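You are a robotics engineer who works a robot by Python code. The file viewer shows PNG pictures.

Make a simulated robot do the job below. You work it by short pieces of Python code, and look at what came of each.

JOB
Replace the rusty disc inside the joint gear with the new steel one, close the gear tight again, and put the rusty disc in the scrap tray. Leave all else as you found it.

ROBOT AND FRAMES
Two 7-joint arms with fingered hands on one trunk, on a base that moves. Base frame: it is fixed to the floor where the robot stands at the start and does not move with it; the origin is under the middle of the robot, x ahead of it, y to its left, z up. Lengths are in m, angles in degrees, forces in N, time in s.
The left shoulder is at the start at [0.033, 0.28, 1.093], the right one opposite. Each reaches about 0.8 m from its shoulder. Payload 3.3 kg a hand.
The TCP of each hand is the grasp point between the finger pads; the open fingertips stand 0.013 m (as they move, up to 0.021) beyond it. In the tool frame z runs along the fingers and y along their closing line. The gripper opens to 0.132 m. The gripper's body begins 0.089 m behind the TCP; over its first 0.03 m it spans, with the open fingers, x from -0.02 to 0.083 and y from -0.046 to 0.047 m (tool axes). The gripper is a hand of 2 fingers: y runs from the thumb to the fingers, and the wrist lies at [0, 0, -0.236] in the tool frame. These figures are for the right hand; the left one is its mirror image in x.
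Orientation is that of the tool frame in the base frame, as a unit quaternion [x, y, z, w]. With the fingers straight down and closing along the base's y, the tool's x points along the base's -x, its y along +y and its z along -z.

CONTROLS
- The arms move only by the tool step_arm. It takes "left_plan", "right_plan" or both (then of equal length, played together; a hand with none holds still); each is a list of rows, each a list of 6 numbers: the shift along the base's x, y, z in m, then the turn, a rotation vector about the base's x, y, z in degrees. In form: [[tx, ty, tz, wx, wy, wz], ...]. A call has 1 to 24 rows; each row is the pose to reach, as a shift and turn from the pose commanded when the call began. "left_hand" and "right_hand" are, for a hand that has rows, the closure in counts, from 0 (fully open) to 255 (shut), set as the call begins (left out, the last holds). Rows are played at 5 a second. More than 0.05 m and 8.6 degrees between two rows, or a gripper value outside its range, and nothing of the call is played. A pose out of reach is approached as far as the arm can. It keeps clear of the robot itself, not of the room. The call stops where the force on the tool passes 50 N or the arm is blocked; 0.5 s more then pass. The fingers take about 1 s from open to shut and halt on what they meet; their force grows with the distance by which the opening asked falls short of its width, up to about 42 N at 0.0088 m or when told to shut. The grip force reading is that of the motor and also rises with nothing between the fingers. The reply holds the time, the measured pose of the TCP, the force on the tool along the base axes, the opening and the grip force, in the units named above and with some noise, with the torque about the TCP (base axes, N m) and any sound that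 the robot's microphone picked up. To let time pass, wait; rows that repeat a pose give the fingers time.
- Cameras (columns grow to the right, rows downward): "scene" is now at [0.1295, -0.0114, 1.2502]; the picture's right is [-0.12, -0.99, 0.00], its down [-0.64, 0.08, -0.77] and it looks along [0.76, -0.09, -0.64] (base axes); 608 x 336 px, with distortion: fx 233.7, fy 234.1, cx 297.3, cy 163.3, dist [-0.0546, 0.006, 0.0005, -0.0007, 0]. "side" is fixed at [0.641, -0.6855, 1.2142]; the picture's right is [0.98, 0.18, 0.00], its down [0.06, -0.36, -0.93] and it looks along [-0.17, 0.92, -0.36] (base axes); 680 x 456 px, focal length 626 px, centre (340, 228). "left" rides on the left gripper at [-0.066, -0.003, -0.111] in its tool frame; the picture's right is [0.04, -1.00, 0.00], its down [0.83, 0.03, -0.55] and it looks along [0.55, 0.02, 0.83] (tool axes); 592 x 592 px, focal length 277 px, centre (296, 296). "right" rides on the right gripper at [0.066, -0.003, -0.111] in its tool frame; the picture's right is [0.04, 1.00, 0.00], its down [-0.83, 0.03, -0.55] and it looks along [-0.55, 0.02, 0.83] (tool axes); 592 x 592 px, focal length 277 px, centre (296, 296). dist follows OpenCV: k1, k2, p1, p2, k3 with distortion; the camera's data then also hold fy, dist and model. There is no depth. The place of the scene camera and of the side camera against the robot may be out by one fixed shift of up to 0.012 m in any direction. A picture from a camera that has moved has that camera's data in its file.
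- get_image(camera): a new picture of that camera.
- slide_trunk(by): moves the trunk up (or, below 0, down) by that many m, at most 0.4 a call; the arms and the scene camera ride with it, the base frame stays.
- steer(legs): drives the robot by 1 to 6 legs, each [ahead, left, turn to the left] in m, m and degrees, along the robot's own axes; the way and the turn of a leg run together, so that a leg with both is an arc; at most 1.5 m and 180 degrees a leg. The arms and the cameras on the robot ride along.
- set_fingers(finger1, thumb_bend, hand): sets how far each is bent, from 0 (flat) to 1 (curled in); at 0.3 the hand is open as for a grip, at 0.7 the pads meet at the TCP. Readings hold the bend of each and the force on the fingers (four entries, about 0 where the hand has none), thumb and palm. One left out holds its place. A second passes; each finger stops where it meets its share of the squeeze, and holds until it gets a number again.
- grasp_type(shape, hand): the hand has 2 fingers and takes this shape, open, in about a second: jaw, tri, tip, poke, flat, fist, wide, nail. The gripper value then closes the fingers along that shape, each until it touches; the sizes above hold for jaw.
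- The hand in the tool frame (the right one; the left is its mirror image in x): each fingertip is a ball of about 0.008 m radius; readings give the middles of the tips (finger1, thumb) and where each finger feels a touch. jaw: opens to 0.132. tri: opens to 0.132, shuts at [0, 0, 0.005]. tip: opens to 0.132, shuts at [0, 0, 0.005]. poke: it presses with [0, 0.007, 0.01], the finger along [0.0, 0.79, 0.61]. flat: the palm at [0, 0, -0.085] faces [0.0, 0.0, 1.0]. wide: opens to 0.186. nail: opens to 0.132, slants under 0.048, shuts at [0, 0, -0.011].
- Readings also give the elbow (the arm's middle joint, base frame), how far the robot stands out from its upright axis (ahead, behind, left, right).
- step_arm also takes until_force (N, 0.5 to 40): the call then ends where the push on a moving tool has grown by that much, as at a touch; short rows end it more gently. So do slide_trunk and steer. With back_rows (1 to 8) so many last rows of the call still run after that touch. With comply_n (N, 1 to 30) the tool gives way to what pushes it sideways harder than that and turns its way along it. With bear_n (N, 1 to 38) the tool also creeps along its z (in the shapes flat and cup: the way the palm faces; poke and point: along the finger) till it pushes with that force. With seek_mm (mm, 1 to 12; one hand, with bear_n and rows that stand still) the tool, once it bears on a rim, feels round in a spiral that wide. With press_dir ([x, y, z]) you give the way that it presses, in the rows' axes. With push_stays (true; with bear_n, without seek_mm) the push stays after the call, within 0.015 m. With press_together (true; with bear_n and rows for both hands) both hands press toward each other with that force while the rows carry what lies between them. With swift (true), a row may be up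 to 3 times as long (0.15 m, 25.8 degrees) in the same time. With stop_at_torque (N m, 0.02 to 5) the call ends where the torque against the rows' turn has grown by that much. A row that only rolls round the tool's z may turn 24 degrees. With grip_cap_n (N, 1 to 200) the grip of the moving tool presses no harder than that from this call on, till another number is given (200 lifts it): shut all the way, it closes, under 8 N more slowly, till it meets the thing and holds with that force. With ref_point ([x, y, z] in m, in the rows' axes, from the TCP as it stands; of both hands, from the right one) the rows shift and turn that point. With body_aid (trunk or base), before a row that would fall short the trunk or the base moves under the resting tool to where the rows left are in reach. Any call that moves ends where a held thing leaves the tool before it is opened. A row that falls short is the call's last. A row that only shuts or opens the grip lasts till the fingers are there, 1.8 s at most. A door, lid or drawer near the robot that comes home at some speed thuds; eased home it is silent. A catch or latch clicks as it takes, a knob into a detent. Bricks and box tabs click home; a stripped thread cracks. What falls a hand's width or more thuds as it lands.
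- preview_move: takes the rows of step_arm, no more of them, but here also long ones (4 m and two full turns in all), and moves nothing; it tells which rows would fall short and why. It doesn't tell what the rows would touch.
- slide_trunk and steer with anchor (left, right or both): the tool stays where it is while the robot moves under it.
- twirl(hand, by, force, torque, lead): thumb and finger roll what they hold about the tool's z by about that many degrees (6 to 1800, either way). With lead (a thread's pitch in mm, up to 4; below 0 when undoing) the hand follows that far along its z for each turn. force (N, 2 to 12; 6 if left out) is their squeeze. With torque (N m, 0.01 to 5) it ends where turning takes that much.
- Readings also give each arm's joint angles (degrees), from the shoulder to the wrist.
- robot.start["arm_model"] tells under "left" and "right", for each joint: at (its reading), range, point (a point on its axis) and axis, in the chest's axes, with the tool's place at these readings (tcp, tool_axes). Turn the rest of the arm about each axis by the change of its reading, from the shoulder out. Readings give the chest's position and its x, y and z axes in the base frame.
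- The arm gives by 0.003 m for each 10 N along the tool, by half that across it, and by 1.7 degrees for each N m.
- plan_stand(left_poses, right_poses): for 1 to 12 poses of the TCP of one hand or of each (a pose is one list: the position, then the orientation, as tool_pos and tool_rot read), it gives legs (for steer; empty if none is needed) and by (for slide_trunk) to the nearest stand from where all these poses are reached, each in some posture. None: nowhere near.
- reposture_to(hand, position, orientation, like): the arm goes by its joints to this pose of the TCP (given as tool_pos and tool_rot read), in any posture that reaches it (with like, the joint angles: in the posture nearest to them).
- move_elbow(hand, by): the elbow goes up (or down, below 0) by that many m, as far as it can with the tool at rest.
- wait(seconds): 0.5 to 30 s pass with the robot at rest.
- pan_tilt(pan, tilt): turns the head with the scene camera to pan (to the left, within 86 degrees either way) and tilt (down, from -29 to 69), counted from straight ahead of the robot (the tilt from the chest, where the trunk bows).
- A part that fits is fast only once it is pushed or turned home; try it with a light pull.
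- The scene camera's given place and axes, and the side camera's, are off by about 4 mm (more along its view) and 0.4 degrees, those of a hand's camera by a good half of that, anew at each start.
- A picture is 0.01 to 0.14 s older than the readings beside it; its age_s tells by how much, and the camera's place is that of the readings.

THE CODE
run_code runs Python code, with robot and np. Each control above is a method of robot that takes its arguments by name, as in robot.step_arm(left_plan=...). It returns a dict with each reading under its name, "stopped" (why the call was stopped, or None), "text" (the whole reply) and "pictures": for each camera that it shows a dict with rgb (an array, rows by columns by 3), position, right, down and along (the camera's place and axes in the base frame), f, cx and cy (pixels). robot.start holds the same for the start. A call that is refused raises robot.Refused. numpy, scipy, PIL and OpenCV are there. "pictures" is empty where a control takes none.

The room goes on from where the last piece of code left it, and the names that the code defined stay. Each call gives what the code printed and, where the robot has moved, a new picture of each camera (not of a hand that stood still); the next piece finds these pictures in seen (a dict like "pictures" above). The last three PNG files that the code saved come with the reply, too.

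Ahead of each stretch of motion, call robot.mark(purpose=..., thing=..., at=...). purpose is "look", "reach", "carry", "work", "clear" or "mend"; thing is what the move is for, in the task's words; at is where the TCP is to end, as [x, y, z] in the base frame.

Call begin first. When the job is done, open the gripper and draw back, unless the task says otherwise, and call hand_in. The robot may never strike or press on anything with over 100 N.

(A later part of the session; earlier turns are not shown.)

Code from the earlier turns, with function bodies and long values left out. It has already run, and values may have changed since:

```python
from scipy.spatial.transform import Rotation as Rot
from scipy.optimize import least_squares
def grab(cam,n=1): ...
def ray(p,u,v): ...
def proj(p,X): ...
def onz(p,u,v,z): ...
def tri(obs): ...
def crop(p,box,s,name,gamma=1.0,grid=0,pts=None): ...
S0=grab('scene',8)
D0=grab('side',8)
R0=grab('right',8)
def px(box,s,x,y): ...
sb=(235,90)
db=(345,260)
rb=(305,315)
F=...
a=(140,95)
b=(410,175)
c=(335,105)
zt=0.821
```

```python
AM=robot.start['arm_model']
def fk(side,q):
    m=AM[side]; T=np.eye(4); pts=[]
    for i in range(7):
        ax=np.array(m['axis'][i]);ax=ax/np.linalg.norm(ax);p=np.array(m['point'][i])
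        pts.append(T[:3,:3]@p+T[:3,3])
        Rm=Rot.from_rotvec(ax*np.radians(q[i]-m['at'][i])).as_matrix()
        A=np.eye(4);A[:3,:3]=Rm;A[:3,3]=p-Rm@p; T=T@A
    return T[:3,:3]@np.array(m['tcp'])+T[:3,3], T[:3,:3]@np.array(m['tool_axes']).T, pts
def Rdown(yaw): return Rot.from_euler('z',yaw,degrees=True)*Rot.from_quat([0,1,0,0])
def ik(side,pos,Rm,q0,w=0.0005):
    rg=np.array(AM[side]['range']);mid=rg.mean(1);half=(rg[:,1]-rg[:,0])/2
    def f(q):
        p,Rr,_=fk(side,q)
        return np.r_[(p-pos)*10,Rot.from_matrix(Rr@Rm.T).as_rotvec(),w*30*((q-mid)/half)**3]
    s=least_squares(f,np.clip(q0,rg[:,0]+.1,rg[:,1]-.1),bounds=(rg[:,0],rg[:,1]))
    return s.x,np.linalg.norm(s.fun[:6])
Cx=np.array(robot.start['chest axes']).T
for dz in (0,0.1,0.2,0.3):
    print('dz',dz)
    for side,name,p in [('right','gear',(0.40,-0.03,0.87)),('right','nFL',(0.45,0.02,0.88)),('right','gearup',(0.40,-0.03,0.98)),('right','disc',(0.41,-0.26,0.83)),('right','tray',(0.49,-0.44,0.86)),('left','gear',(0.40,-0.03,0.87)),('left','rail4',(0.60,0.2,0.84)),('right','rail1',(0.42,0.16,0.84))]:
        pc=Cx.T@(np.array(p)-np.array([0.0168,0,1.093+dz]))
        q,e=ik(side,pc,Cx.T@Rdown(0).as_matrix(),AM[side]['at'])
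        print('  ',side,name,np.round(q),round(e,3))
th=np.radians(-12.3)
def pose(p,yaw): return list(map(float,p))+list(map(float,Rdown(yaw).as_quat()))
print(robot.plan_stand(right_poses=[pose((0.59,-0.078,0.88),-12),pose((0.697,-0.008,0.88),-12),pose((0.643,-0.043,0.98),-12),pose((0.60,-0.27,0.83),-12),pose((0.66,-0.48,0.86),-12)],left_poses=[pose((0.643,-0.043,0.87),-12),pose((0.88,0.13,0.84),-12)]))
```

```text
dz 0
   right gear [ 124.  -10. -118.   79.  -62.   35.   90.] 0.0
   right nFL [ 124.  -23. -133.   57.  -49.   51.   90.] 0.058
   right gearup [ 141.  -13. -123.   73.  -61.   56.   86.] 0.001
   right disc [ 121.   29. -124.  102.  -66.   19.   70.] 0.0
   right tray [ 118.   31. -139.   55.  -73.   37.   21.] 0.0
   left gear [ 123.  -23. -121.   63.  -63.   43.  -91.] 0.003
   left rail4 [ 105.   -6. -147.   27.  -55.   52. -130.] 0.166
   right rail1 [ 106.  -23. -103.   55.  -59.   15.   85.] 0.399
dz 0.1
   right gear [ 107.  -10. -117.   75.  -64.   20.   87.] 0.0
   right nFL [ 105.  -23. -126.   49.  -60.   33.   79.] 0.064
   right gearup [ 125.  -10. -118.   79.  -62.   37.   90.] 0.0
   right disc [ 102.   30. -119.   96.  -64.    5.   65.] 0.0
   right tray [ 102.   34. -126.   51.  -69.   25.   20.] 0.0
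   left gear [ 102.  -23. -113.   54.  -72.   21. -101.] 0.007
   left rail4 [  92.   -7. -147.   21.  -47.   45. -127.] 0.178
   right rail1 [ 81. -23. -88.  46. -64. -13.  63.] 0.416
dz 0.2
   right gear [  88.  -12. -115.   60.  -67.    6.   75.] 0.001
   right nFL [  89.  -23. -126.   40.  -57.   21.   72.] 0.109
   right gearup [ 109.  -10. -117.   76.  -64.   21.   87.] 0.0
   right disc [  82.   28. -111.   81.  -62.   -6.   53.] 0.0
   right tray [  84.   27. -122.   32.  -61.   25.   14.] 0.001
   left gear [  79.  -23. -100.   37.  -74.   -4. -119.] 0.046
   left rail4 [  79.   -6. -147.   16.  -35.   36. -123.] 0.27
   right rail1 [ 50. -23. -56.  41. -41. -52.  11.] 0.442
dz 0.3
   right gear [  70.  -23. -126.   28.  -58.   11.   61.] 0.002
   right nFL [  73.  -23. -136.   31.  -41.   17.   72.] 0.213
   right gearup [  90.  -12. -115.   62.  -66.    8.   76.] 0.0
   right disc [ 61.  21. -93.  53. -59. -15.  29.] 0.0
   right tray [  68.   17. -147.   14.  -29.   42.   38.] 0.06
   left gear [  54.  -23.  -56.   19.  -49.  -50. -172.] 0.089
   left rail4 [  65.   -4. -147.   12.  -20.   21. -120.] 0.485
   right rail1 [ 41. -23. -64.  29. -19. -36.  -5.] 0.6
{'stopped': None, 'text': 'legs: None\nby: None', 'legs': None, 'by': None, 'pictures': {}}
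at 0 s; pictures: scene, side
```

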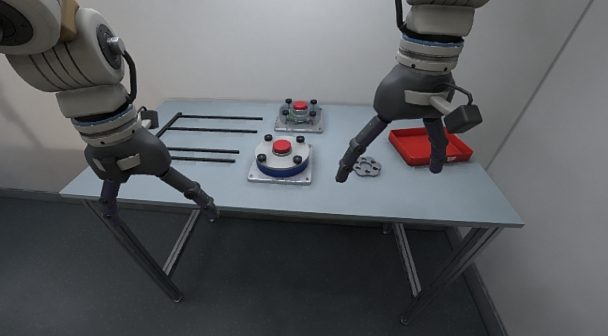

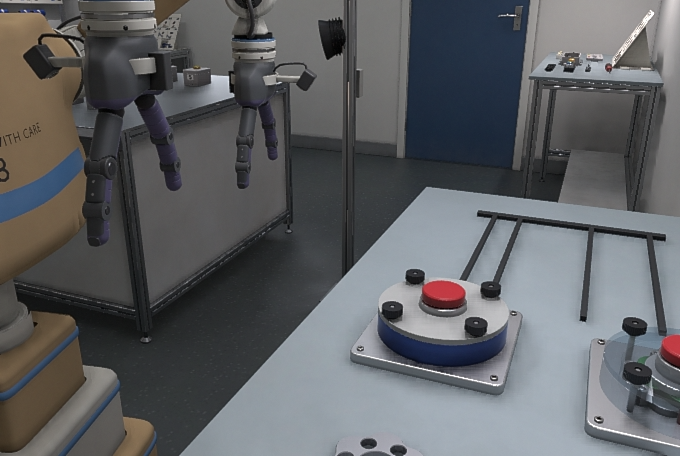

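```python
U=np.array([np.cos(th),np.sin(th),0]);V=np.array([-np.sin(th),np.cos(th),0])
def uv(p): return np.array([np.dot(p,U),np.dot(p,V),p[2]])
def xy(u,v,z): return u*U+v*V+np.array([0,0,z])
print('gear',uv(np.array([.643,-.043,.88])))
for ru,rv in [(0.27,0.13),(0.29,0.13),(0.27,0.16)]:
  for dz in (0,0.07):
    print('stand',ru,rv,dz)
    for side,name,p in [('right','gear',(0.637,0.095,0.85)),('right','nFL',(0.684,0.142,0.88)),('right','nNL',(0.59,0.142,0.88)),('right','gearup',(0.637,0.095,0.97)),('right','disc',(0.645,-0.136,0.83)),('right','tray',(0.73,-0.32,0.85)),('left','gear',(0.637,0.095,0.86)),('left','gearup',(0.637,0.095,0.97)),('left','r23',(0.733,0.42,0.84)),('left','r12',(0.654,0.3,0.84))]:
        pc=Cx.T@(np.array(p)-np.array([ru+0.0168,rv,1.093+dz]))
        q,e=ik(side,pc,Cx.T@Rdown(0).as_matrix(),AM[side]['at'])
        print('  ',side,name,np.round(q),round(e,3))
print(robot.plan_stand(right_poses=[pose((0.59,-0.078,0.88),-12),pose((0.697,-0.008,0.88),-12),pose((0.643,-0.043,0.98),-12),pose((0.60,-0.27,0.83),-12),pose((0.64,-0.46,0.86),-12)])['text'])
```

```text
gear [0.6374 0.095  0.88  ]
stand 0.27 0.13 0
   right gear [ 122.   -6. -114.   91.  -62.   28.   98.] 0.0
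   right nFL [ 124.  -21. -124.   63.  -61.   45.   87.] 0.001
   right nNL [ 128.  -13. -109.   92.  -61.   32.  108.] 0.0
   right gearup [ 141.   -7. -115.   85.  -62.   49.   94.] 0.0
   right disc [ 123.   34. -123.  113.  -67.   16.   75.] 0.0
   right tray [ 121.   40. -135.   69.  -73.   29.   25.] 0.0
   left gear [ 123.  -21. -116.   73.  -61.   37.  -83.] 0.001
   left gearup [ 142.  -22. -121.   69.  -55.   59.  -82.] 0.001
   left r23 [ 120.   26. -129.   84.  -66.   27. -125.] 0.0
   left r12 [ 122.   17. -120.  106.  -63.   21.  -93.] 0.0
stand 0.27 0.13 0.07
   right gear [ 110.   -7. -115.   88.  -63.   17.   96.] 0.0
   right nFL [ 112.  -21. -121.   61.  -64.   33.   85.] 0.001
   right nNL [ 116.  -15. -111.   91.  -63.   21.  107.] 0.0
   right gearup [ 130.   -6. -114.   90.  -62.   36.   97.] 0.0
   right disc [ 109.   34. -121.  109.  -65.    5.   72.] 0.0
   right tray [ 109.   42. -126.   67.  -70.   20.   24.] 0.0
   left gear [ 111.  -22. -116.   70.  -64.   26.  -86.] 0.001
   left gearup [ 130.  -21. -117.   73.  -60.   44.  -82.] 0.001
   left r23 [ 109.   27. -125.   81.  -64.   18. -126.] 0.0
   left r12 [ 110.   16. -120.  103.  -62.   10.  -95.] 0.0
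stand 0.29 0.13 0
   right gear [ 123.   -6. -113.   96.  -61.   26.  103.] 0.0
   right nFL [ 125.  -18. -119.   70.  -62.   41.   91.] 0.001
   right nNL [ 129.  -13. -107.   97.  -61.   31.  113.] 0.0
   right gearup [ 141.   -5. -112.   91.  -62.   47.   99.] 0.0
   right disc [ 123.   36. -122.  119.  -67.   14.   79.] 0.0
   right tray [ 124.   44. -134.   77.  -74.   25.   28.] 0.0
   left gear [ 124.  -19. -113.   79.  -61.   34.  -78.] 0.001
   left gearup [ 143.  -20. -116.   75.  -57.   55.  -80.] 0.001
   left r23 [ 122.   29. -128.   91.  -66.   24. -121.] 0.0
   left r12 [ 123.   18. -119.  112.  -62.   19.  -89.] 0.0
stand 0.29 0.13 0.07
   right gear [ 111.   -7. -114.   94.  -63.   15.  100.] 0.0
   right nFL [ 113.  -18. -118.   69.  -64.   29.   89.] 0.001
   right nNL [ 116.  -15. -110.   96.  -62.   19.  112.] 0.0
   right gearup [ 131.   -5. -112.   95.  -61.   34.  102.] 0.0
   right disc [ 110.   36. -121.  115.  -65.    3.   76.] 0.0
   right tray [ 110.   47. -125.   75.  -71.   17.   28.] 0.0
   left gear [ 111.  -21. -114.   76.  -64.   23.  -81.] 0.001
   left gearup [ 131.  -19. -113.   79.  -60.   41.  -78.] 0.001
   left r23 [ 110.   30. -124.   88.  -65.   15. -122.] 0.0
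   left r12 [ 111.   17. -119.  109.  -62.    8.  -91.] 0.0
stand 0.27 0.16 0
   right gear [ 122.   -1. -115.   97.  -62.   26.   97.] 0.0
   right nFL [ 124.  -14. -121.   71.  -62.   40.   87.] 0.001
   right nNL [ 128.   -7. -109.   99.  -61.   30.  109.] 0.0
   right gearup [ 141.   -1. -115.   91.  -62.   47.   93.] 0.0
   right disc [ 123.   39. -124.  113.  -68.   15.   70.] 0.0
   right tray [ 120.   40. -136.   62.  -74.   31.   18.] 0.0
   left gear [ 116.  -23. -106.   64.  -73.   29.  -91.] 0.054
   left gearup [ 143.  -23. -122.   69.  -45.   58.  -74.] 0.068
   left r23 [ 120.   22. -128.   84.  -65.   27. -120.] 0.0
   left r12 [ 122.   12. -119.  103.  -62.   22.  -90.] 0.0
stand 0.27 0.16 0.07
   right gear [ 111.   -2. -116.   94.  -62.   15.   95.] 0.0
   right nFL [ 113.  -14. -119.   70.  -64.   29.   85.] 0.001
   right nNL [ 116.   -9. -112.   98.  -62.   19.  108.] 0.0
   right gearup [ 130.   -0. -114.   96.  -62.   34.   97.] 0.0
   right disc [ 109.   40. -121.  109.  -66.    5.   67.] 0.0
   right tray [ 108.   43. -127.   60.  -71.   22.   17.] 0.0
   left gear [ 100.  -23. -100.   59.  -79.   11.  -97.] 0.058
   left gearup [ 126.  -23. -111.   67.  -66.   40.  -86.] 0.057
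   left r23 [ 108.   23. -124.   81.  -64.   18. -122.] 0.0
   left r12 [ 110.   11. -119.  100.  -62.   12.  -93.] 0.0
legs: [[0.3, 0.075, 0.0]]
by: 0.0
at 0 s; pictures: scene, side
```

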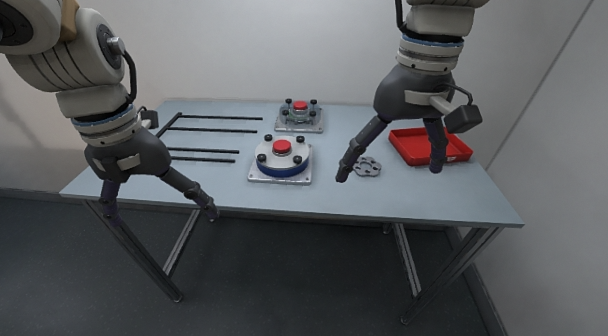

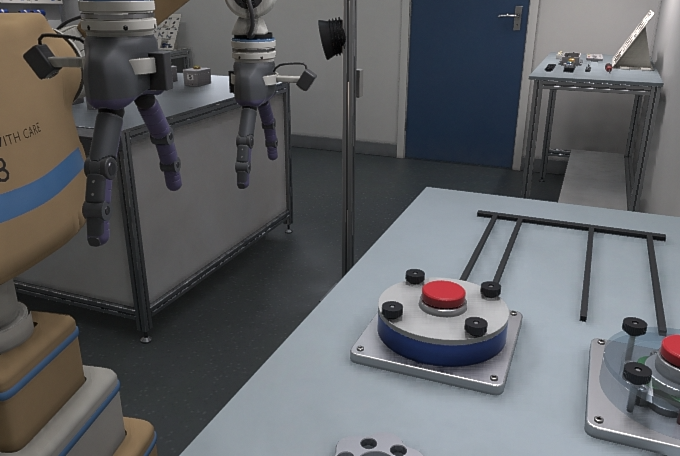

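```python
def show(r,side='right'):
    print('t',r['t'],'stopped',r['stopped'])
    for s in ([side] if side!='both' else ['left','right']):
        R_=Rot.from_quat(r[s+'_tool_rot']); e=(R_*Rot.from_quat([0,1,0,0]).inv()).as_euler('xyz',degrees=True)
        print(s,'pos',np.array(r[s+'_tool_pos']),'rpy',np.round(e,1),'F',r[s+'_wrist_force'],'T',r[s+'_torque'],'gap',r[s+'_finger_gap'],'grip',r[s+'_finger_force'])
        print('   q',r[s+'_joint angles'],'tips',r[s+'_fingertips'],'ff',r[s+'_finger forces'])
robot.mark(purpose='reach',thing='joint gear',at=[0.625,-0.193,1.025])
r=robot.steer(legs=[[0,0,-12.2],[0.287,0.126,0]])
print(r['text'])
r=robot.pan_tilt(pan=-4,tilt=55)
show(r,'both')
```

```text
t: 3.6
left_tool_pos: [0.704, 0.1438, 0.966]
left_tool_rot: [0.106, 0.994, 0.0, -0.001]
left_wrist_force: [0.2, -0.2, -1.3]
left_torque: [0.01, 0.01, -0.02]
left_finger_gap: 0.1318
left_finger_force: 0.0
left_shape: jaw
left_bend: [0.3, 0.3]
left_finger forces: [0.1, 0.0, 0.0, 0.0, 0.1, 0.0]
left_fingertips: [[0.0004, 0.0741, 0.0047], [-0.0001, -0.0756, 0.0055]]
left_joint angles: [131.7, 18.3, -102.5, 100.5, -83.7, 35.3, -99.8]
left_elbow: [0.6345, 0.3438, 1.266]
right_tool_pos: [0.6264, -0.1918, 1.0262]
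right_tool_rot: [0.107, 0.994, 0.001, -0.001]
right_wrist_force: [0.0, -0.2, 0.3]
right_torque: [0.01, 0.03, -0.02]
right_finger_gap: 0.1319
right_finger_force: 0.0
right_shape: jaw
right_bend: [0.3, 0.3]
right_finger forces: [0.1, 0.0, 0.0, 0.0, 0.1, 0.0]
right_fingertips: [[-0.0002, 0.0739, 0.0045], [0.0003, -0.0739, 0.0056]]
right_joint angles: [144.0, 17.8, -109.2, 96.8, -83.8, 46.7, 73.2]
right_elbow: [0.4515, -0.3194, 1.303]
trunk travel left (down, up): [-0.375, 0.386]
robot x, y, heading: [0.302, 0.0604, -12.0]
stands out: [0.466, 0.289, 0.404, 0.408]
chest position: [0.3225, 0.0569, 1.0928]
chest axes: [[0.9752, -0.2108, -0.0669], [0.2113, 0.9774, 0.0001], [0.0654, -0.0142, 0.9978]]
head pan, tilt: [-6.9, 39.7]
t 4.8 stopped None
left pos [0.7061 0.1425 0.965 ] rpy [ -0.    0.1 -12.2] F [0.4, -0.1, -0.3] T [-0.01, -0.02, -0.05] gap 0.1318 grip 0.1
   q [131.7, 18.2, -102.6, 100.4, -83.7, 35.3, -99.9] tips [[0.0004, 0.0741, 0.0047], [-0.0001, -0.0756, 0.0055]] ff [0.1, 0.0, 0.0, 0.0, 0.0, 0.0]
right pos [ 0.627  -0.1923  1.0256] rpy [  0.1   0.1 -12.3] F [0.2, 0.7, 0.8] T [-0.03, 0.01, 0.0] gap 0.1319 grip 0.1
   q [144.0, 17.7, -109.3, 96.6, -83.7, 46.7, 73.1] tips [[-0.0002, 0.0739, 0.0045], [0.0003, -0.0739, 0.0056]] ff [0.0, 0.1, 0.0, 0.0, 0.0, 0.1]
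at 5 s; pictures: scene, right, left, side
```

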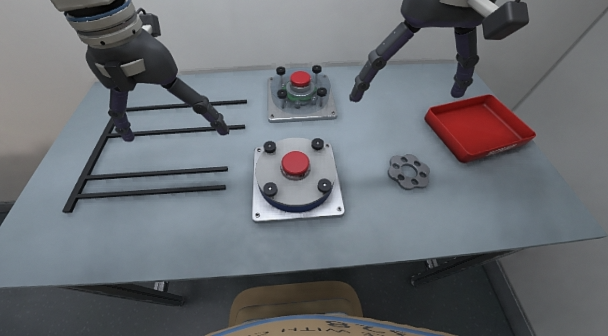

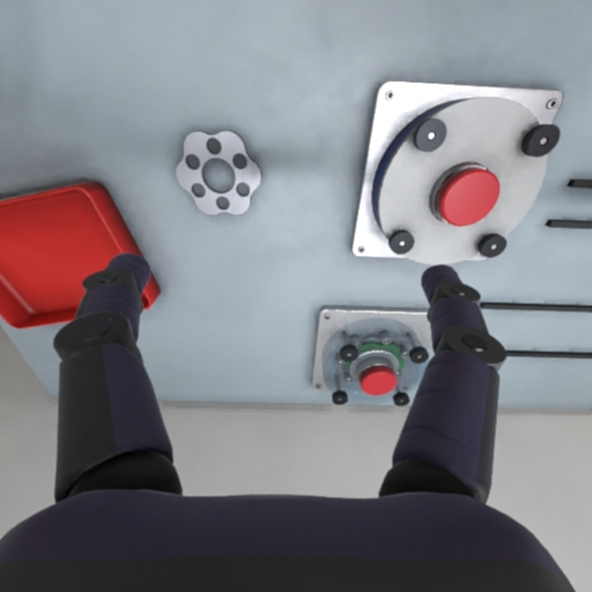

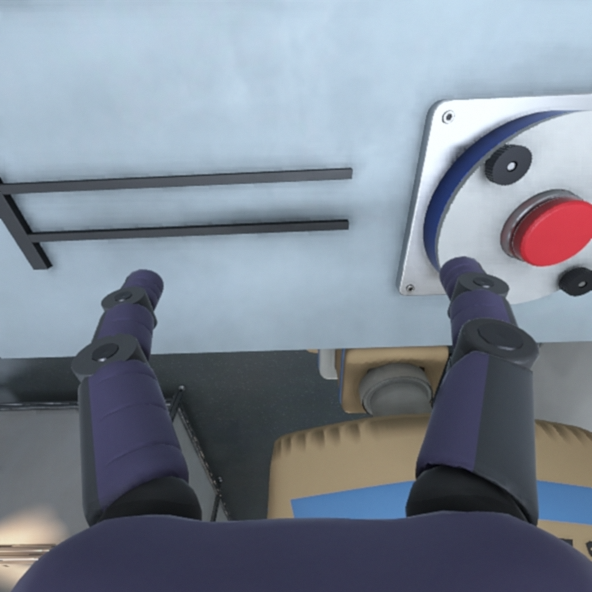

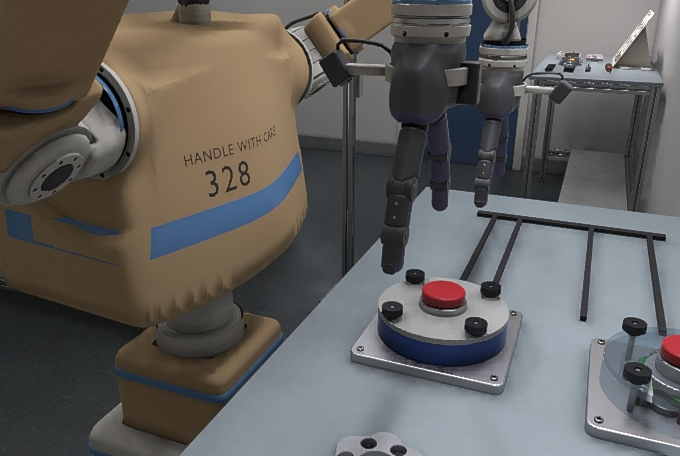

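```python
def grab(cam,n=1):
    ps=[];rs=[]
    for i in range(n):
        r=robot.get_image(camera=cam); ps.append(r['pictures'][cam]); rs.append(r)
    p=dict(ps[0]); p['rgb']=np.mean([np.asarray(q['rgb'],float) for q in ps],0)
    for k in ('position','right','down','along'): p[k]=np.mean([q[k] for q in ps],0)
    p['sd']=np.std([q['position'] for q in ps],0); p['keys']=list(rs[0].keys())
    return p
R1=grab('right',8);L1=grab('left',8);S1=grab('scene',8)
print(R1['position'],R1['sd'],R1['keys'],L1['sd'],S1['position'],S1['sd'])
crop(R1,(345,70,575,275),5,'a.png',1,10)
crop(L1,(390,85,592,310),5,'b.png',1,10)
crop(R1,(305,298,440,415),9,'c.png',0.9,10)
```

```text
[ 0.5607 -0.1793  1.1366] [0. 0. 0.] ['stopped', 'text', 'taken', 'pictures'] [0. 0. 0.] [0.4151 0.0324 1.2267] [0. 0. 0.]
at 5 s; pictures: a.png, b.png, c.png
```

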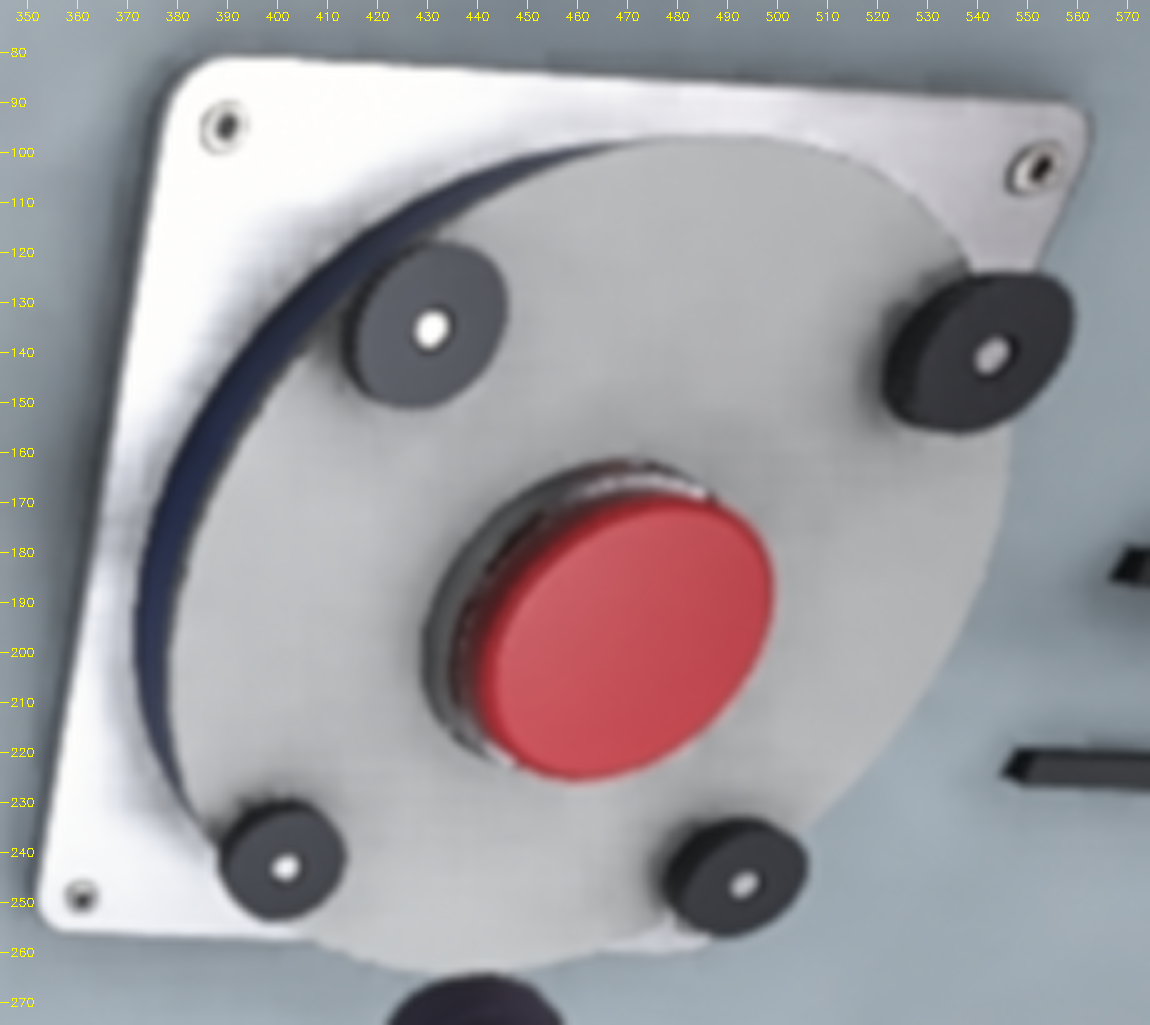

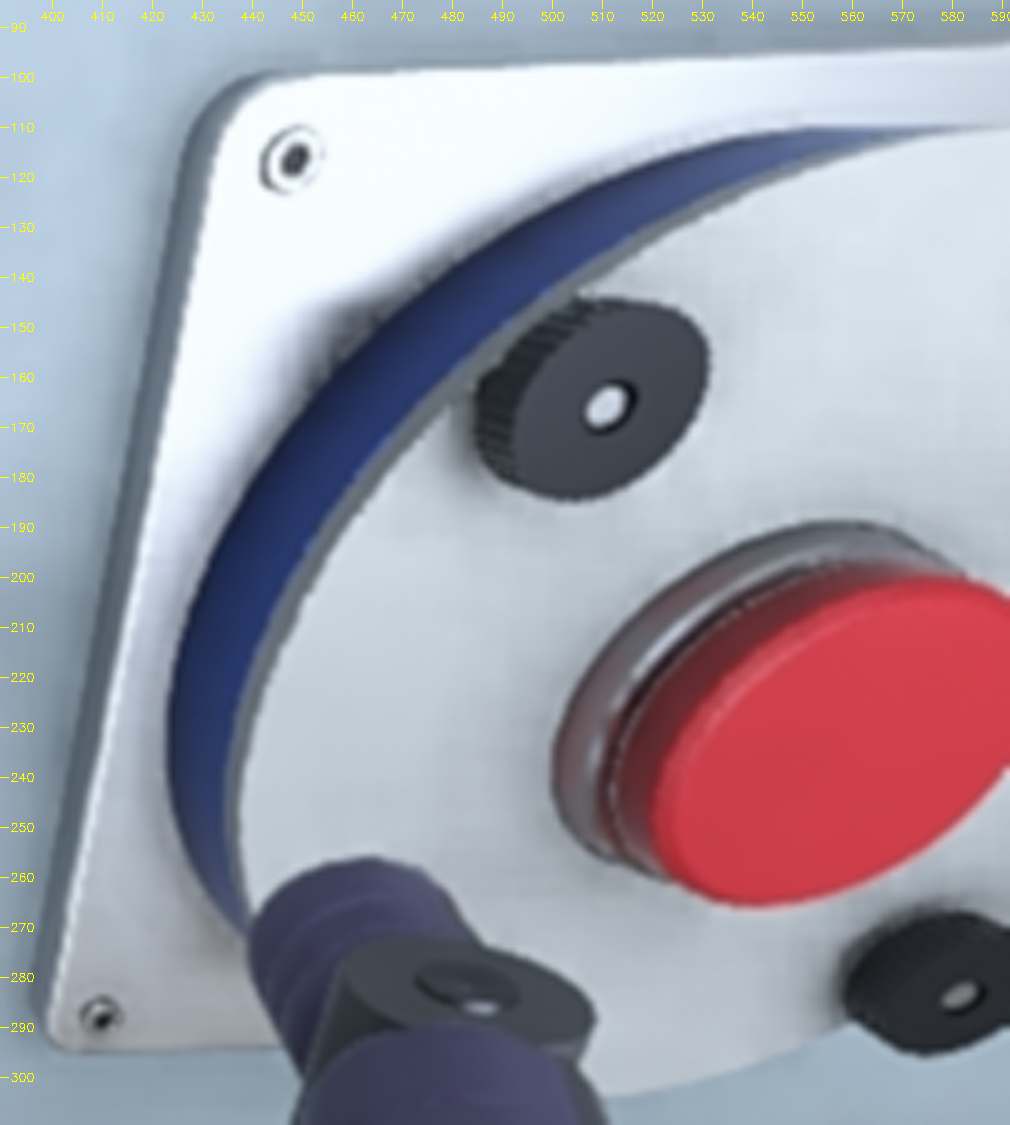

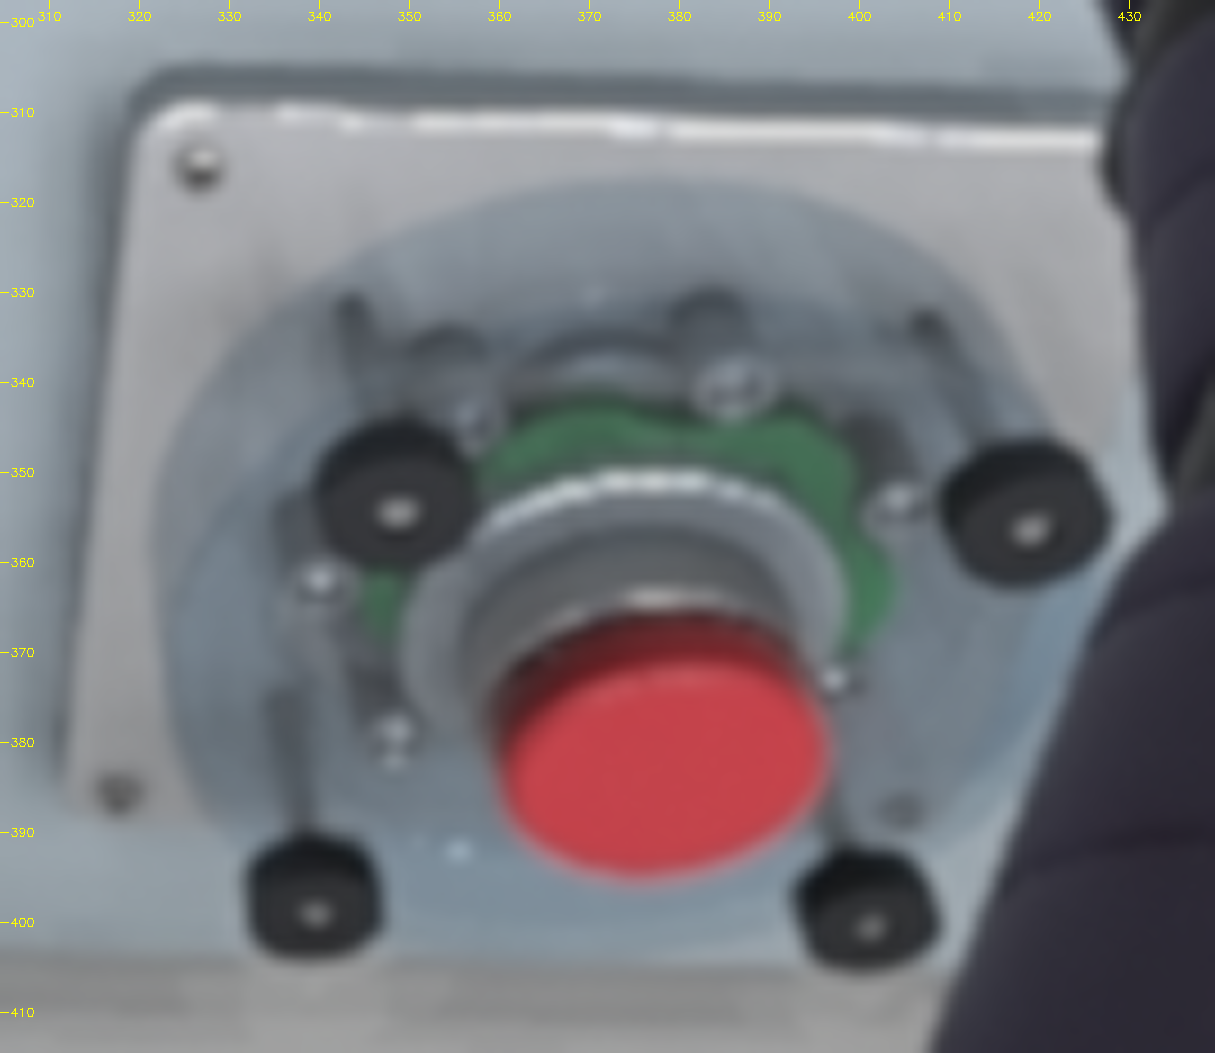

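```python
def cen(p,u,v,rad=3.0,sign=1):
    g=np.asarray(p['rgb'],float).mean(2)*sign
    for it in range(4):
        u0,v0=int(round(u)),int(round(v));k=int(rad)+2
        Y,X=np.mgrid[v0-k:v0+k+1,u0-k:u0+k+1]; a=g[Y,X]; m=np.hypot(X-u,Y-v)<=rad
        lo,hi=a[m].min(),a[m].max(); w=np.clip(a-(lo+0.35*(hi-lo)),0,None)*m
        u,v=(w*X).sum()/w.sum(),(w*Y).sum()/w.sum()
    return float(u),float(v)
VIEWS={'S0':(S0,'scene'),'D0':(D0,'side'),'R0':(R0,'right'),'R1':(R1,'right'),'L1':(L1,'left'),'S1':(S1,'scene')}
OBS=[]
def ob(view,name,uv_,rad=0,sign=1,sd=0.4):
    if rad: uv_=cen(VIEWS[view][0],*uv_,rad,sign)
    OBS.append((view,name,np.array(uv_),sd))
for k,o in F.items():
    if k=='red': continue
    for (p,u,v) in o:
        vn='S0' if p is S0 else 'D0' if p is D0 else 'R0'
        ob(vn,k,(u,v),rad=(2.5 if k[0]=='n' and vn!='S0' else 0),sd=0.5 if k[0]=='n' else 0.8)
b1=(345,70);b2=(390,85)
for k,(x,y) in dict(nNR=(431,329),nNL=(992,354),nFR=(286,867),nFL=(744,884)).items(): ob('R1',k,px(b1,5,x,y),rad=4.5)
for k,(x,y) in dict(bNR=(227,126),bNL=(1040,166),bFR=(82,897)).items(): ob('R1',k,px(b1,5,x,y),sd=0.6)
for k,(x,y) in dict(nFL=(605,406),nNR=(960,995)).items(): ob('L1',k,px(b2,5,x,y),rad=5)
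for k,(x,y) in dict(bFL=(295,159),bNL=(101,1018)).items(): ob('L1',k,px(b2,5,x,y),sd=0.6)
ob('D0','bFL',px(db,7,1180,369),sd=0.8); ob('S0','bNL',px(sb,10,161,856),sd=0.8)
for o in OBS[-12:]: print(o)
crop(S1,(245,130,350,225),10,'a.png',0.9,10)
```

```text
('R1', 'nNL', array([542.8034, 140.6312]), 0.4)
('R1', 'nFR', array([401.7196, 243.0105]), 0.4)
('R1', 'nFL', array([493.3337, 246.4794]), 0.4)
('R1', 'bNR', array([389.9,  94.7]), 0.6)
('R1', 'bNL', array([552.5, 102.7]), 0.6)
('R1', 'bFR', array([360.9, 248.9]), 0.6)
('L1', 'nFL', array([510.636 , 165.7299]), 0.4)
('L1', 'nNR', array([581.3567, 283.6135]), 0.4)
('L1', 'bFL', array([448.5, 116.3]), 0.6)
('L1', 'bNL', array([409.7, 288.1]), 0.6)
('D0', 'bFL', array([513.0714, 312.2143]), 0.8)
('S0', 'bNL', array([250.6, 175.1]), 0.8)
at 5 s; pictures: a.png
```

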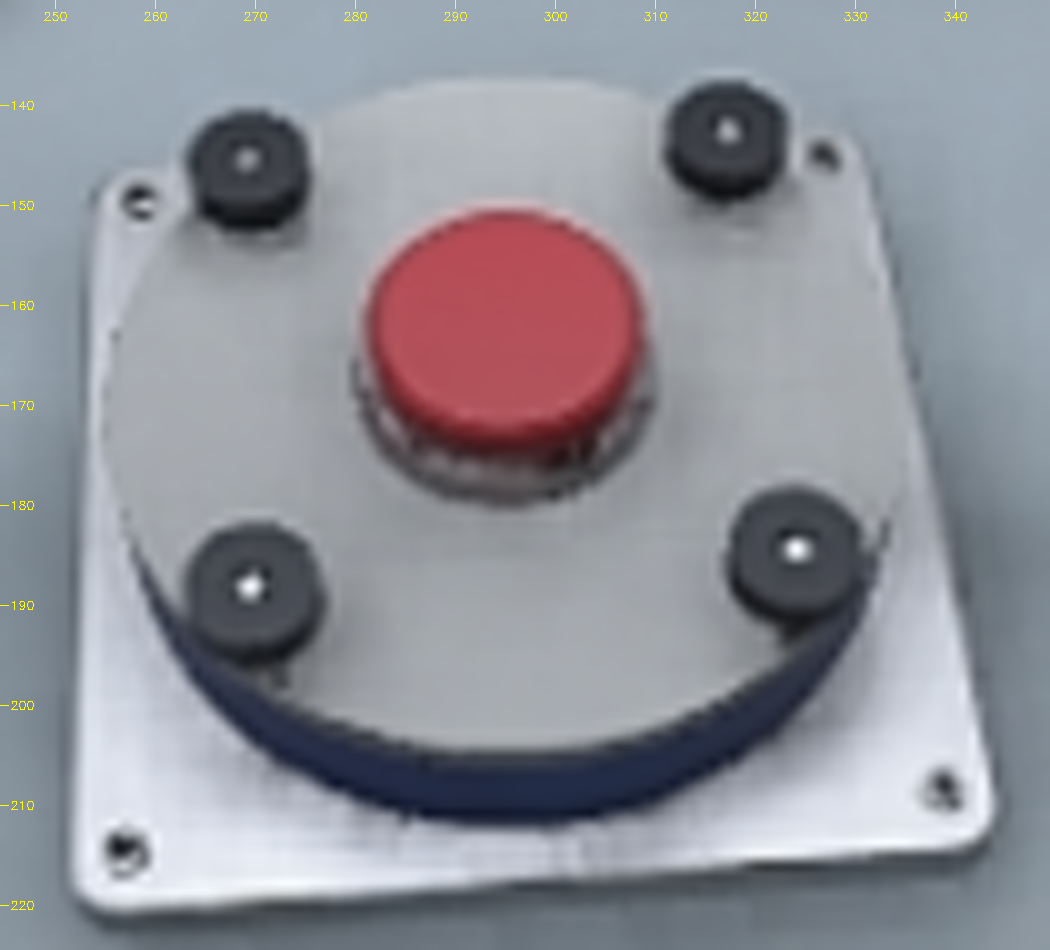

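```python
b3=(245,130)
for k,(x,y) in dict(nFL=(247,159),nFR=(728,131),nNL=(250,586),nNR=(797,548)).items(): ob('S1',k,px(b3,10,x,y),rad=2.2)
for k,(x,y) in dict(bFL=(141,201),bFR=(824,154),bNL=(126,852),bNR=(943,788)).items(): ob('S1',k,px(b3,10,x,y),sd=0.7)
def corr(p,m,dv=np.zeros(6)):
    # m: shift (camera axes, 3) + rotvec (camera axes, 3) + base shift(3); dv: per-view base shift+rot
    C=np.array([p['right'],p['down'],p['along']]).T
    u_,s_,vt=np.linalg.svd(C); C=u_@vt
    q=dict(p); q['position']=np.array(p['position'])+C@m[:3]+m[6:9]+dv[:3]
    C2=Rot.from_rotvec(dv[3:]).as_matrix()@C@Rot.from_rotvec(m[3:6]).as_matrix()
    q['right'],q['down'],q['along']=C2.T
    return q
CAMS=['scene','side','right','left']
PRI={'scene':[.004,.004,.005]+[.007]*3+[.007]*3,'side':[.004,.004,.005]+[.007]*3+[.007]*3,'right':[.002,.002,.003]+[.004]*3+[1e-5]*3,'left':[.002,.002,.003]+[.004]*3+[1e-5]*3}
def model(g):
    cx,cy,ang,rn,zn,rb,zb=g; P={}
    for k,a in dict(FL=45,NL=135,NR=225,FR=315).items():
        d=np.array([np.cos(ang+np.radians(a)),np.sin(ang+np.radians(a)),0])
        P['n'+k]=np.array([cx,cy,zn])+rn*d; P['b'+k]=np.array([cx,cy,zb])+rb*d
    return P
FREE={}   # extra free points name->init
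TOOLOBS=[] # (view, base-frame point, pixel, sd)
def ba(verbose=True):
    global G,PTS,MOUNT,DV
    vn=list(VIEWS); fn=list(FREE)
    def un(x):
        g=x[:7]; M={c:x[7+9*i:16+9*i] for i,c in enumerate(CAMS)}; o=43
        D={v:x[o+6*i:o+6*i+6] for i,v in enumerate(vn)}; o+=6*len(vn)
        P=model(g); P.update({n:x[o+3*i:o+3*i+3] for i,n in enumerate(fn)})
        return g,M,D,P
    def f(x):
        g,M,D,P=un(x); C={v:corr(VIEWS[v][0],M[VIEWS[v][1]],D[v]) for v in vn}; r=[]
        for v,n,p_,sd in OBS: r+=list((proj(C[v],P[n])[0]-p_)/sd)
        for v,X,p_,sd in TOOLOBS: r+=list((proj(corr(VIEWS[v][0],M[VIEWS[v][1]]),X)[0]-p_)/sd)
        for c in CAMS: r+=list(M[c]/np.array(PRI[c]))
        for v in vn: r+=list(D[v]/np.array([.0005]*3+[.001]*3))
        return np.array(r)
    x0=np.r_[[.643,-.043,th,.066,.882,.104,.838],np.zeros(36+6*len(vn)),np.concatenate([FREE[n] for n in fn]) if fn else []]
    s=least_squares(f,x0,x_scale=1e-3)
    G,MOUNT,DV,PTS=un(s.x)
    cov=np.linalg.inv(s.jac.T@s.jac)
    if verbose:
        print('G',G,'ang',np.degrees(G[2]),'sd',np.sqrt(np.diag(cov))[:7],'rms',np.sqrt(np.mean(s.fun[:2*len(OBS)]**2)))
        for c in CAMS: print(c,MOUNT[c]*1000)
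        for v in vn: print(v,DV[v]*1000,end='; ')
        print()
        for n in PTS:
            if n[0]!='b': print(n,PTS[n])
    return s
def cam(v): return corr(VIEWS[v][0],MOUNT[VIEWS[v][1]],DV[v])
s=ba()
```

```text
G [ 0.6503 -0.0376 -0.2108  0.0656  0.8791  0.1043  0.8351] ang -12.075701855625462 sd [0.0016 0.0015 0.0025 0.0003 0.0021 0.0005 0.0022] rms 0.2773967334276663
scene [ 0.9513 -0.8609 -0.4393 -1.0036  1.0702  4.0292  3.1404 -5.1509 -0.0647]
side [ 0.7944  0.4923 -1.9445 -1.3973  3.5345 -1.3284  3.1222 -3.6014 -0.0181]
right [ 1.2666  1.2409 -0.2146 -2.6821  3.3533 -0.5104  0.      0.      0.    ]
left [ 0.6452  0.3422  2.5617 -1.2666 -0.1757 -1.9462 -0.     -0.     -0.    ]
S0 [-0.0426 -0.0278 -0.0368 -0.0251  0.1197 -0.0484]; D0 [ 0.0159 -0.0184 -0.0001 -0.0189 -0.0557 -0.0573]; R0 [-0.0122  0.1925 -0.0379  0.1812  0.0637  0.3009]; R1 [ 0.0457 -0.1231  0.0857 -0.0646 -0.2164 -0.1581]; L1 [-0.0655 -0.0248 -0.0474  0.0939  0.0576  0.0952]; S1 [ 0.0586  0.0015  0.0365  0.0498 -0.1138 -0.0437]; 
nFL [ 0.7054 -0.0019  0.8791]
nNL [0.6146 0.0175 0.8791]
nNR [ 0.5952 -0.0733  0.8791]
nFR [ 0.686  -0.0927  0.8791]
at 5 s; pictures: none, as the robot has not moved
```

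```python
def circ(c,r,z,n=72):
    a=np.linspace(0,2*np.pi,n,endpoint=False); return np.c_[c[0]+r*np.cos(a),c[1]+r*np.sin(a),np.full(n,z)]
def fitrz(c,obs,r0,z0):
    f=lambda x:[np.hypot(*(onz(p,u,v,x[1])[:2]-c[:2]))-x[0] for p,u,v in obs]
    s=least_squares(f,[r0,z0],x_scale=1e-3); return s.x,np.round(s.fun*1000,1)
cD,cR,cL,cS=cam('D0'),cam('R1'),cam('L1'),cam('S1')
GC=np.array([G[0],G[1],0])
d_=lambda pts:[(cD,*px(db,7,x,y)) for x,y in pts]
r_=lambda pts:[(cR,*px(b1,5,x,y)) for x,y in pts]
l_=lambda pts:[(cL,*px(b2,5,x,y)) for x,y in pts]
print('cover top',fitrz(GC,d_([(740,561),(234,300),(1152,390),(660,123),(450,515)])+r_([(700,133),(1010,470),(500,973),(168,700)])+l_([(240,800),(640,250)]),.075,.866))
print('cover bottom',fitrz(GC,d_([(740,598),(450,553),(1000,562),(300,470)])+l_([(224,800),(640,232)]),.075,.862))
print('housing bottom',fitrz(GC,d_([(740,745),(450,690),(1000,700),(260,565)])+l_([(167,750),(640,178)])+r_([(134,630)]),.075,.835))
print('red top',fitrz(GC,d_([(675,142),(541,205),(843,228),(710,283)])+r_([(774,590),(580,782),(680,500),(487,690)]),.024,.887))
print('red bottom',fitrz(GC,d_([(700,342),(600,322),(800,325)])+l_([(622,800),(800,575)]),.024,.877))
print('ring bottom',fitrz(GC,d_([(700,398),(560,355),(820,370)])+l_([(553,765),(830,521)])+r_([(422,660),(630,459)]),.027,.866))
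print('nut top',fitrz(PTS['nFR'],d_([(915,399),(840,437),(997,450),(925,480)])+r_([(346,855),(275,922),(290,808)]),.011,.88))
print('nut bot',fitrz(PTS['nFR'],d_([(915,533),(838,482),(993,495),(870,518)]),.011,.87))
print('plate corner',onz(cD,*px(db,7,700,800),G[6]-.002))
def zat(p,u,v,c):
    o,d=ray(p,u,v); t=((c[:2]-o[:2])@d[:2])/(d[:2]@d[:2]); return o+t*d
e=onz(cD,*px(db,7,700,800),G[6]-.002); print('plate bottom',zat(cD,*px(db,7,700,868),e))
```

```text
cover top (array([0.075 , 0.8665]), array([-0.4, -0.7,  0.3,  0.5,  1.1, -0.4, -0.2, -0.1,  0. , -0. , -0.2]))
cover bottom (array([0.0744, 0.8594]), array([-1. ,  1. , -0.2,  0.6,  0. , -0.4]))
housing bottom (array([0.0737, 0.8337]), array([ 0.1, -0.6,  0.5,  0.3,  0.4, -1.1,  0.3]))
red top (array([0.0244, 0.8871]), array([ 0.8,  0. ,  0. ,  0.9, -0.5, -0.2, -0.4, -0.6]))
red bottom (array([0.0232, 0.8753]), array([-0.1,  0.1,  0.1, -0.7,  0.7]))
ring bottom (array([0.0277, 0.8682]), array([ 0.8, -1. , -0.6,  0.4,  0.3,  0.1,  0. ]))
nut top (array([0.012 , 0.8793]), array([ 0.4, -0.3, -0.2,  0.2, -0.4, -0.2,  0.4]))
nut bot (array([0.0116, 0.8701]), array([ 0.5, -0.4,  0.4, -0.5]))
plate corner [ 0.657  -0.1252  0.8331]
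plate bottom [ 0.6578 -0.1252  0.8211]
at 5 s; pictures: none, as the robot has not moved
```

```python
CMD={}
LOG=[]
def meas(r,s): return np.array(r[s+'_tool_pos'],float),Rot.from_quat(r[s+'_tool_rot'])
for s_ in ('left','right'): CMD[s_]=meas(r,s_)
CMD['right']=(np.array([0.6264,-0.1916,1.0257]),Rdown(-12.2)); CMD['left']=(np.array([0.705,0.1432,0.9657]),Rdown(-12.2))
from scipy.spatial.transform import Slerp
def path(side,wps,step=0.035,astep=7.5,nmin=2,blend=True):
    p0,R0_=CMD[side]
    Pw=[p0]+[np.array(w[0],float) for w in wps]; Rw=[R0_]
    for w in wps: Rw.append(Rw[-1] if w[1] is None else (Rdown(w[1]) if np.isscalar(w[1]) else w[1]))
    L=[max(np.linalg.norm(Pw[i+1]-Pw[i])/step,np.degrees((Rw[i+1]*Rw[i].inv()).magnitude())/astep,1e-6) for i in range(len(wps))]
    S=np.r_[0,np.cumsum(L)]; n=min(24,max(nmin,int(np.ceil(S[-1]*1.25))+1))
    t=np.arange(1,n+1)/n; e=0.5*t+0.5*(3*t**2-2*t**3); ss=np.clip(e*S[-1],0,S[-1])
    sl=Slerp(S,Rot.concatenate(Rw)); rows=[]
    for s in ss:
        p=np.array([np.interp(s,S,[q[k] for q in Pw]) for k in range(3)])
        rows.append(list(map(float,np.r_[p-p0,np.degrees((sl(s)*R0_.inv()).as_rotvec())])))
    return rows,(Pw[-1],Rw[-1])
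def go(side,wps,hand=None,step=0.035,astep=7.5,nmin=2,quiet=False,**kw):
    global last
    rows,end=path(side,wps,step,astep,nmin)
    a={side+'_plan':rows}
    if hand is not None: a[side+'_hand']=int(hand)
    last=robot.step_arm(**a,**kw); LOG.append(last)
    if last['stopped'] or any(k in kw for k in('bear_n','comply_n','seek_mm')): CMD[side]=(meas(last,side)[0],end[1] if 'stop_at_torque' not in kw else meas(last,side)[1])
    else: CMD[side]=end
    if not quiet:
        show(last,side); print('   err mm',np.round((meas(last,side)[0]-end[0])*1000,1), extra(last))
    return last
def extra(r):
    return [l for l in r['text'].split('\n') if not any(l.startswith(k) for k in ('t:','left_','right_','trunk','robot x','stands','chest','head'))]
N={k:PTS['n'+k].copy() for k in ('NR','FR','NL','FL')}
robot.mark(purpose='reach',thing='near right thumb nut of the joint gear',at=[float(N['NR'][0]),float(N['NR'][1]),0.885])
r=robot.grasp_type(shape='tip',hand='right'); print(r['right_fingertips'])
r=go('right',[((N['NR'][0],N['NR'][1]-0.01,0.96),-12.2),((N['NR'][0],N['NR'][1],0.915),-12.2)],hand=172)
print(r['pictures'].keys())
```

```text
[[-0.0002, 0.0739, 0.0045], [0.0003, -0.0739, 0.0056]]
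t 8.3 stopped None
right pos [ 0.5929 -0.0747  0.9159] rpy [ -0.    0.1 -12.3] F [-0.1, -0.3, 0.5] T [0.01, 0.01, 0.0] gap 0.0427 grip 0.0
   q [133.6, 4.4, -105.5, 111.7, -63.0, 32.3, 109.7] tips [[0.0003, 0.0288, 0.0047], [-0.0003, -0.0308, 0.0041]] ff [0.0, 0.1, 0.0, 0.1, 0.0, 0.0]
   err mm [-2.3 -1.4  0.9] ["right joints allow a turn about the tool's z of: [60.0, -290.0]"]
dict_keys([])
at 8 s; pictures: scene, right, side
```

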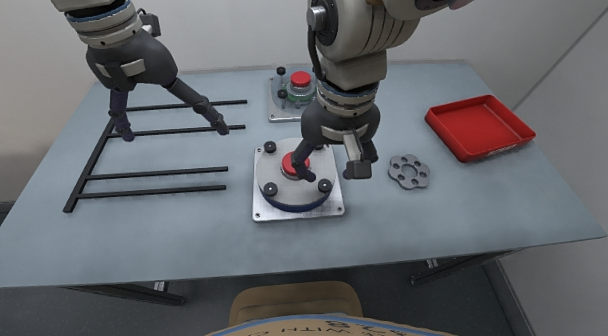

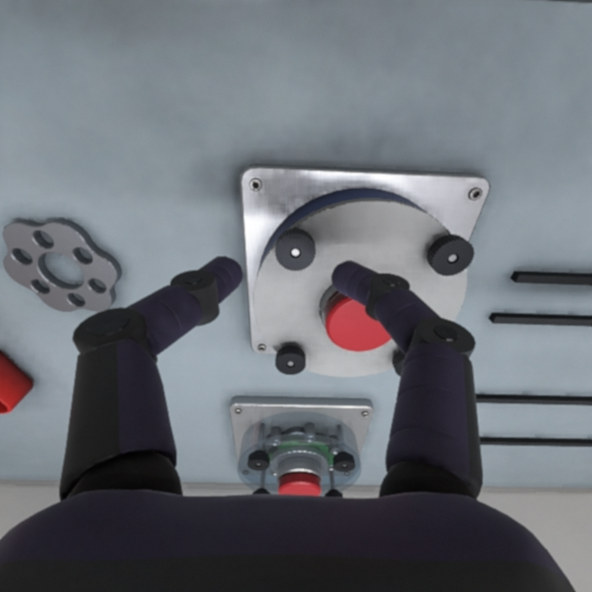

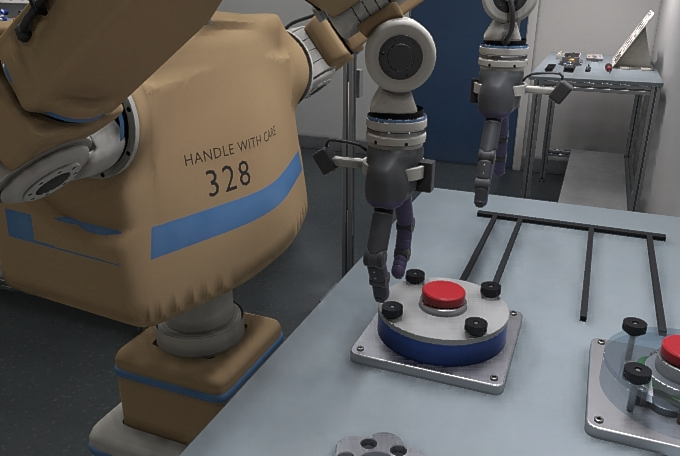

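```python
R2=grab('right',6); D2=grab('side',6)
def toolfromcam(p,side):
    # nominal tool pose from the given camera pose
    C=np.array([p['right'],p['down'],p['along']]).T; u_,s_,vt=np.linalg.svd(C); C=u_@vt
    Rt=C@CT[side].T
    return np.array(p['position'])-Rt@CO[side],Rot.from_matrix(Rt)
CT={};CO={'right':np.array([0.066,-0.003,-0.111]),'left':np.array([-0.066,-0.003,-0.111])}
for s_ in ('left','right'):
    p=robot.start['pictures'][s_]; C=np.array([p['right'],p['down'],p['along']]).T; u_,_,vt=np.linalg.svd(C)
    CT[s_]=Rot.from_quat(robot.start[s_+'_tool_rot']).as_matrix().T@(u_@vt); print(CT[s_])
print(toolfromcam(R0,'right')[0],robot.start['right_tool_pos'])
print(toolfromcam(R1,'right')[0],[0.627,-0.1923,1.0256],[0.6264,-0.1918,1.0262])
print(toolfromcam(R2,'right')[0],last['right_tool_pos'],CMD['right'][0],toolfromcam(seen['right'],'right')[0])
VIEWS['R2']=(R2,'right'); c=corr(R2,MOUNT['right'])
pts=[proj(c,PTS[k])[0] for k in PTS]; print(dict(zip(PTS,np.round(pts,1))))
tp,tR=toolfromcam(R2,'right')
tips=[tp+tR.apply(t) for t in last['right_fingertips']]
def ball(c,X,r=0.008,n=24):
    d=X-c['position'];D=np.linalg.norm(d);d=d/D;a=np.cross(d,[0,0,1.]);a/=np.linalg.norm(a);b=np.cross(d,a)
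    t=np.linspace(0,2*np.pi,n,endpoint=False); rr=r/np.sqrt(1-(r/D)**2)
    return proj(c,X+rr*(np.outer(np.cos(t),a)+np.outer(np.sin(t),b)))
crop(R2,(195,160,495,385),4,'a.png',0.8,10,pts=list(pts)+list(ball(c,tips[0]))+list(ball(c,tips[1])))
crop(R2,(220,390,385,500),7,'b.png',0.8,10)
crop(R2,(0,205,135,320),7,'c.png',0.8,10)
```

```text
[[ 0.038   0.8326  0.5525]
 [-0.9993  0.0319  0.0206]
 [-0.0005 -0.5529  0.8333]]
[[ 0.0384 -0.8321 -0.5533]
 [ 0.9993  0.0309  0.0229]
 [-0.0019 -0.5538  0.8327]]
[ 0.3668 -0.1803  1.0256] [0.367, -0.1805, 1.0254]
[ 0.6253 -0.1904  1.0253] [0.627, -0.1923, 1.0256] [0.6264, -0.1918, 1.0262]
[ 0.5927 -0.0739  0.9155] [0.5929, -0.0747, 0.9159] [ 0.5952 -0.0733  0.915 ] [ 0.5927 -0.0739  0.9155]
{'nFL': array([410.2, 365.8]), 'bFL': array([414.8, 351.3]), 'nNL': array([452.7, 256.8]), 'bNL': array([476.4, 192.4]), 'nNR': array([295.2, 250.8]), 'bNR': array([255.3, 182.7]), 'nFR': array([290.4, 362.5]), 'bFR': array([261.5, 346.8])}
at 8 s; pictures: a.png, b.png, c.png
```

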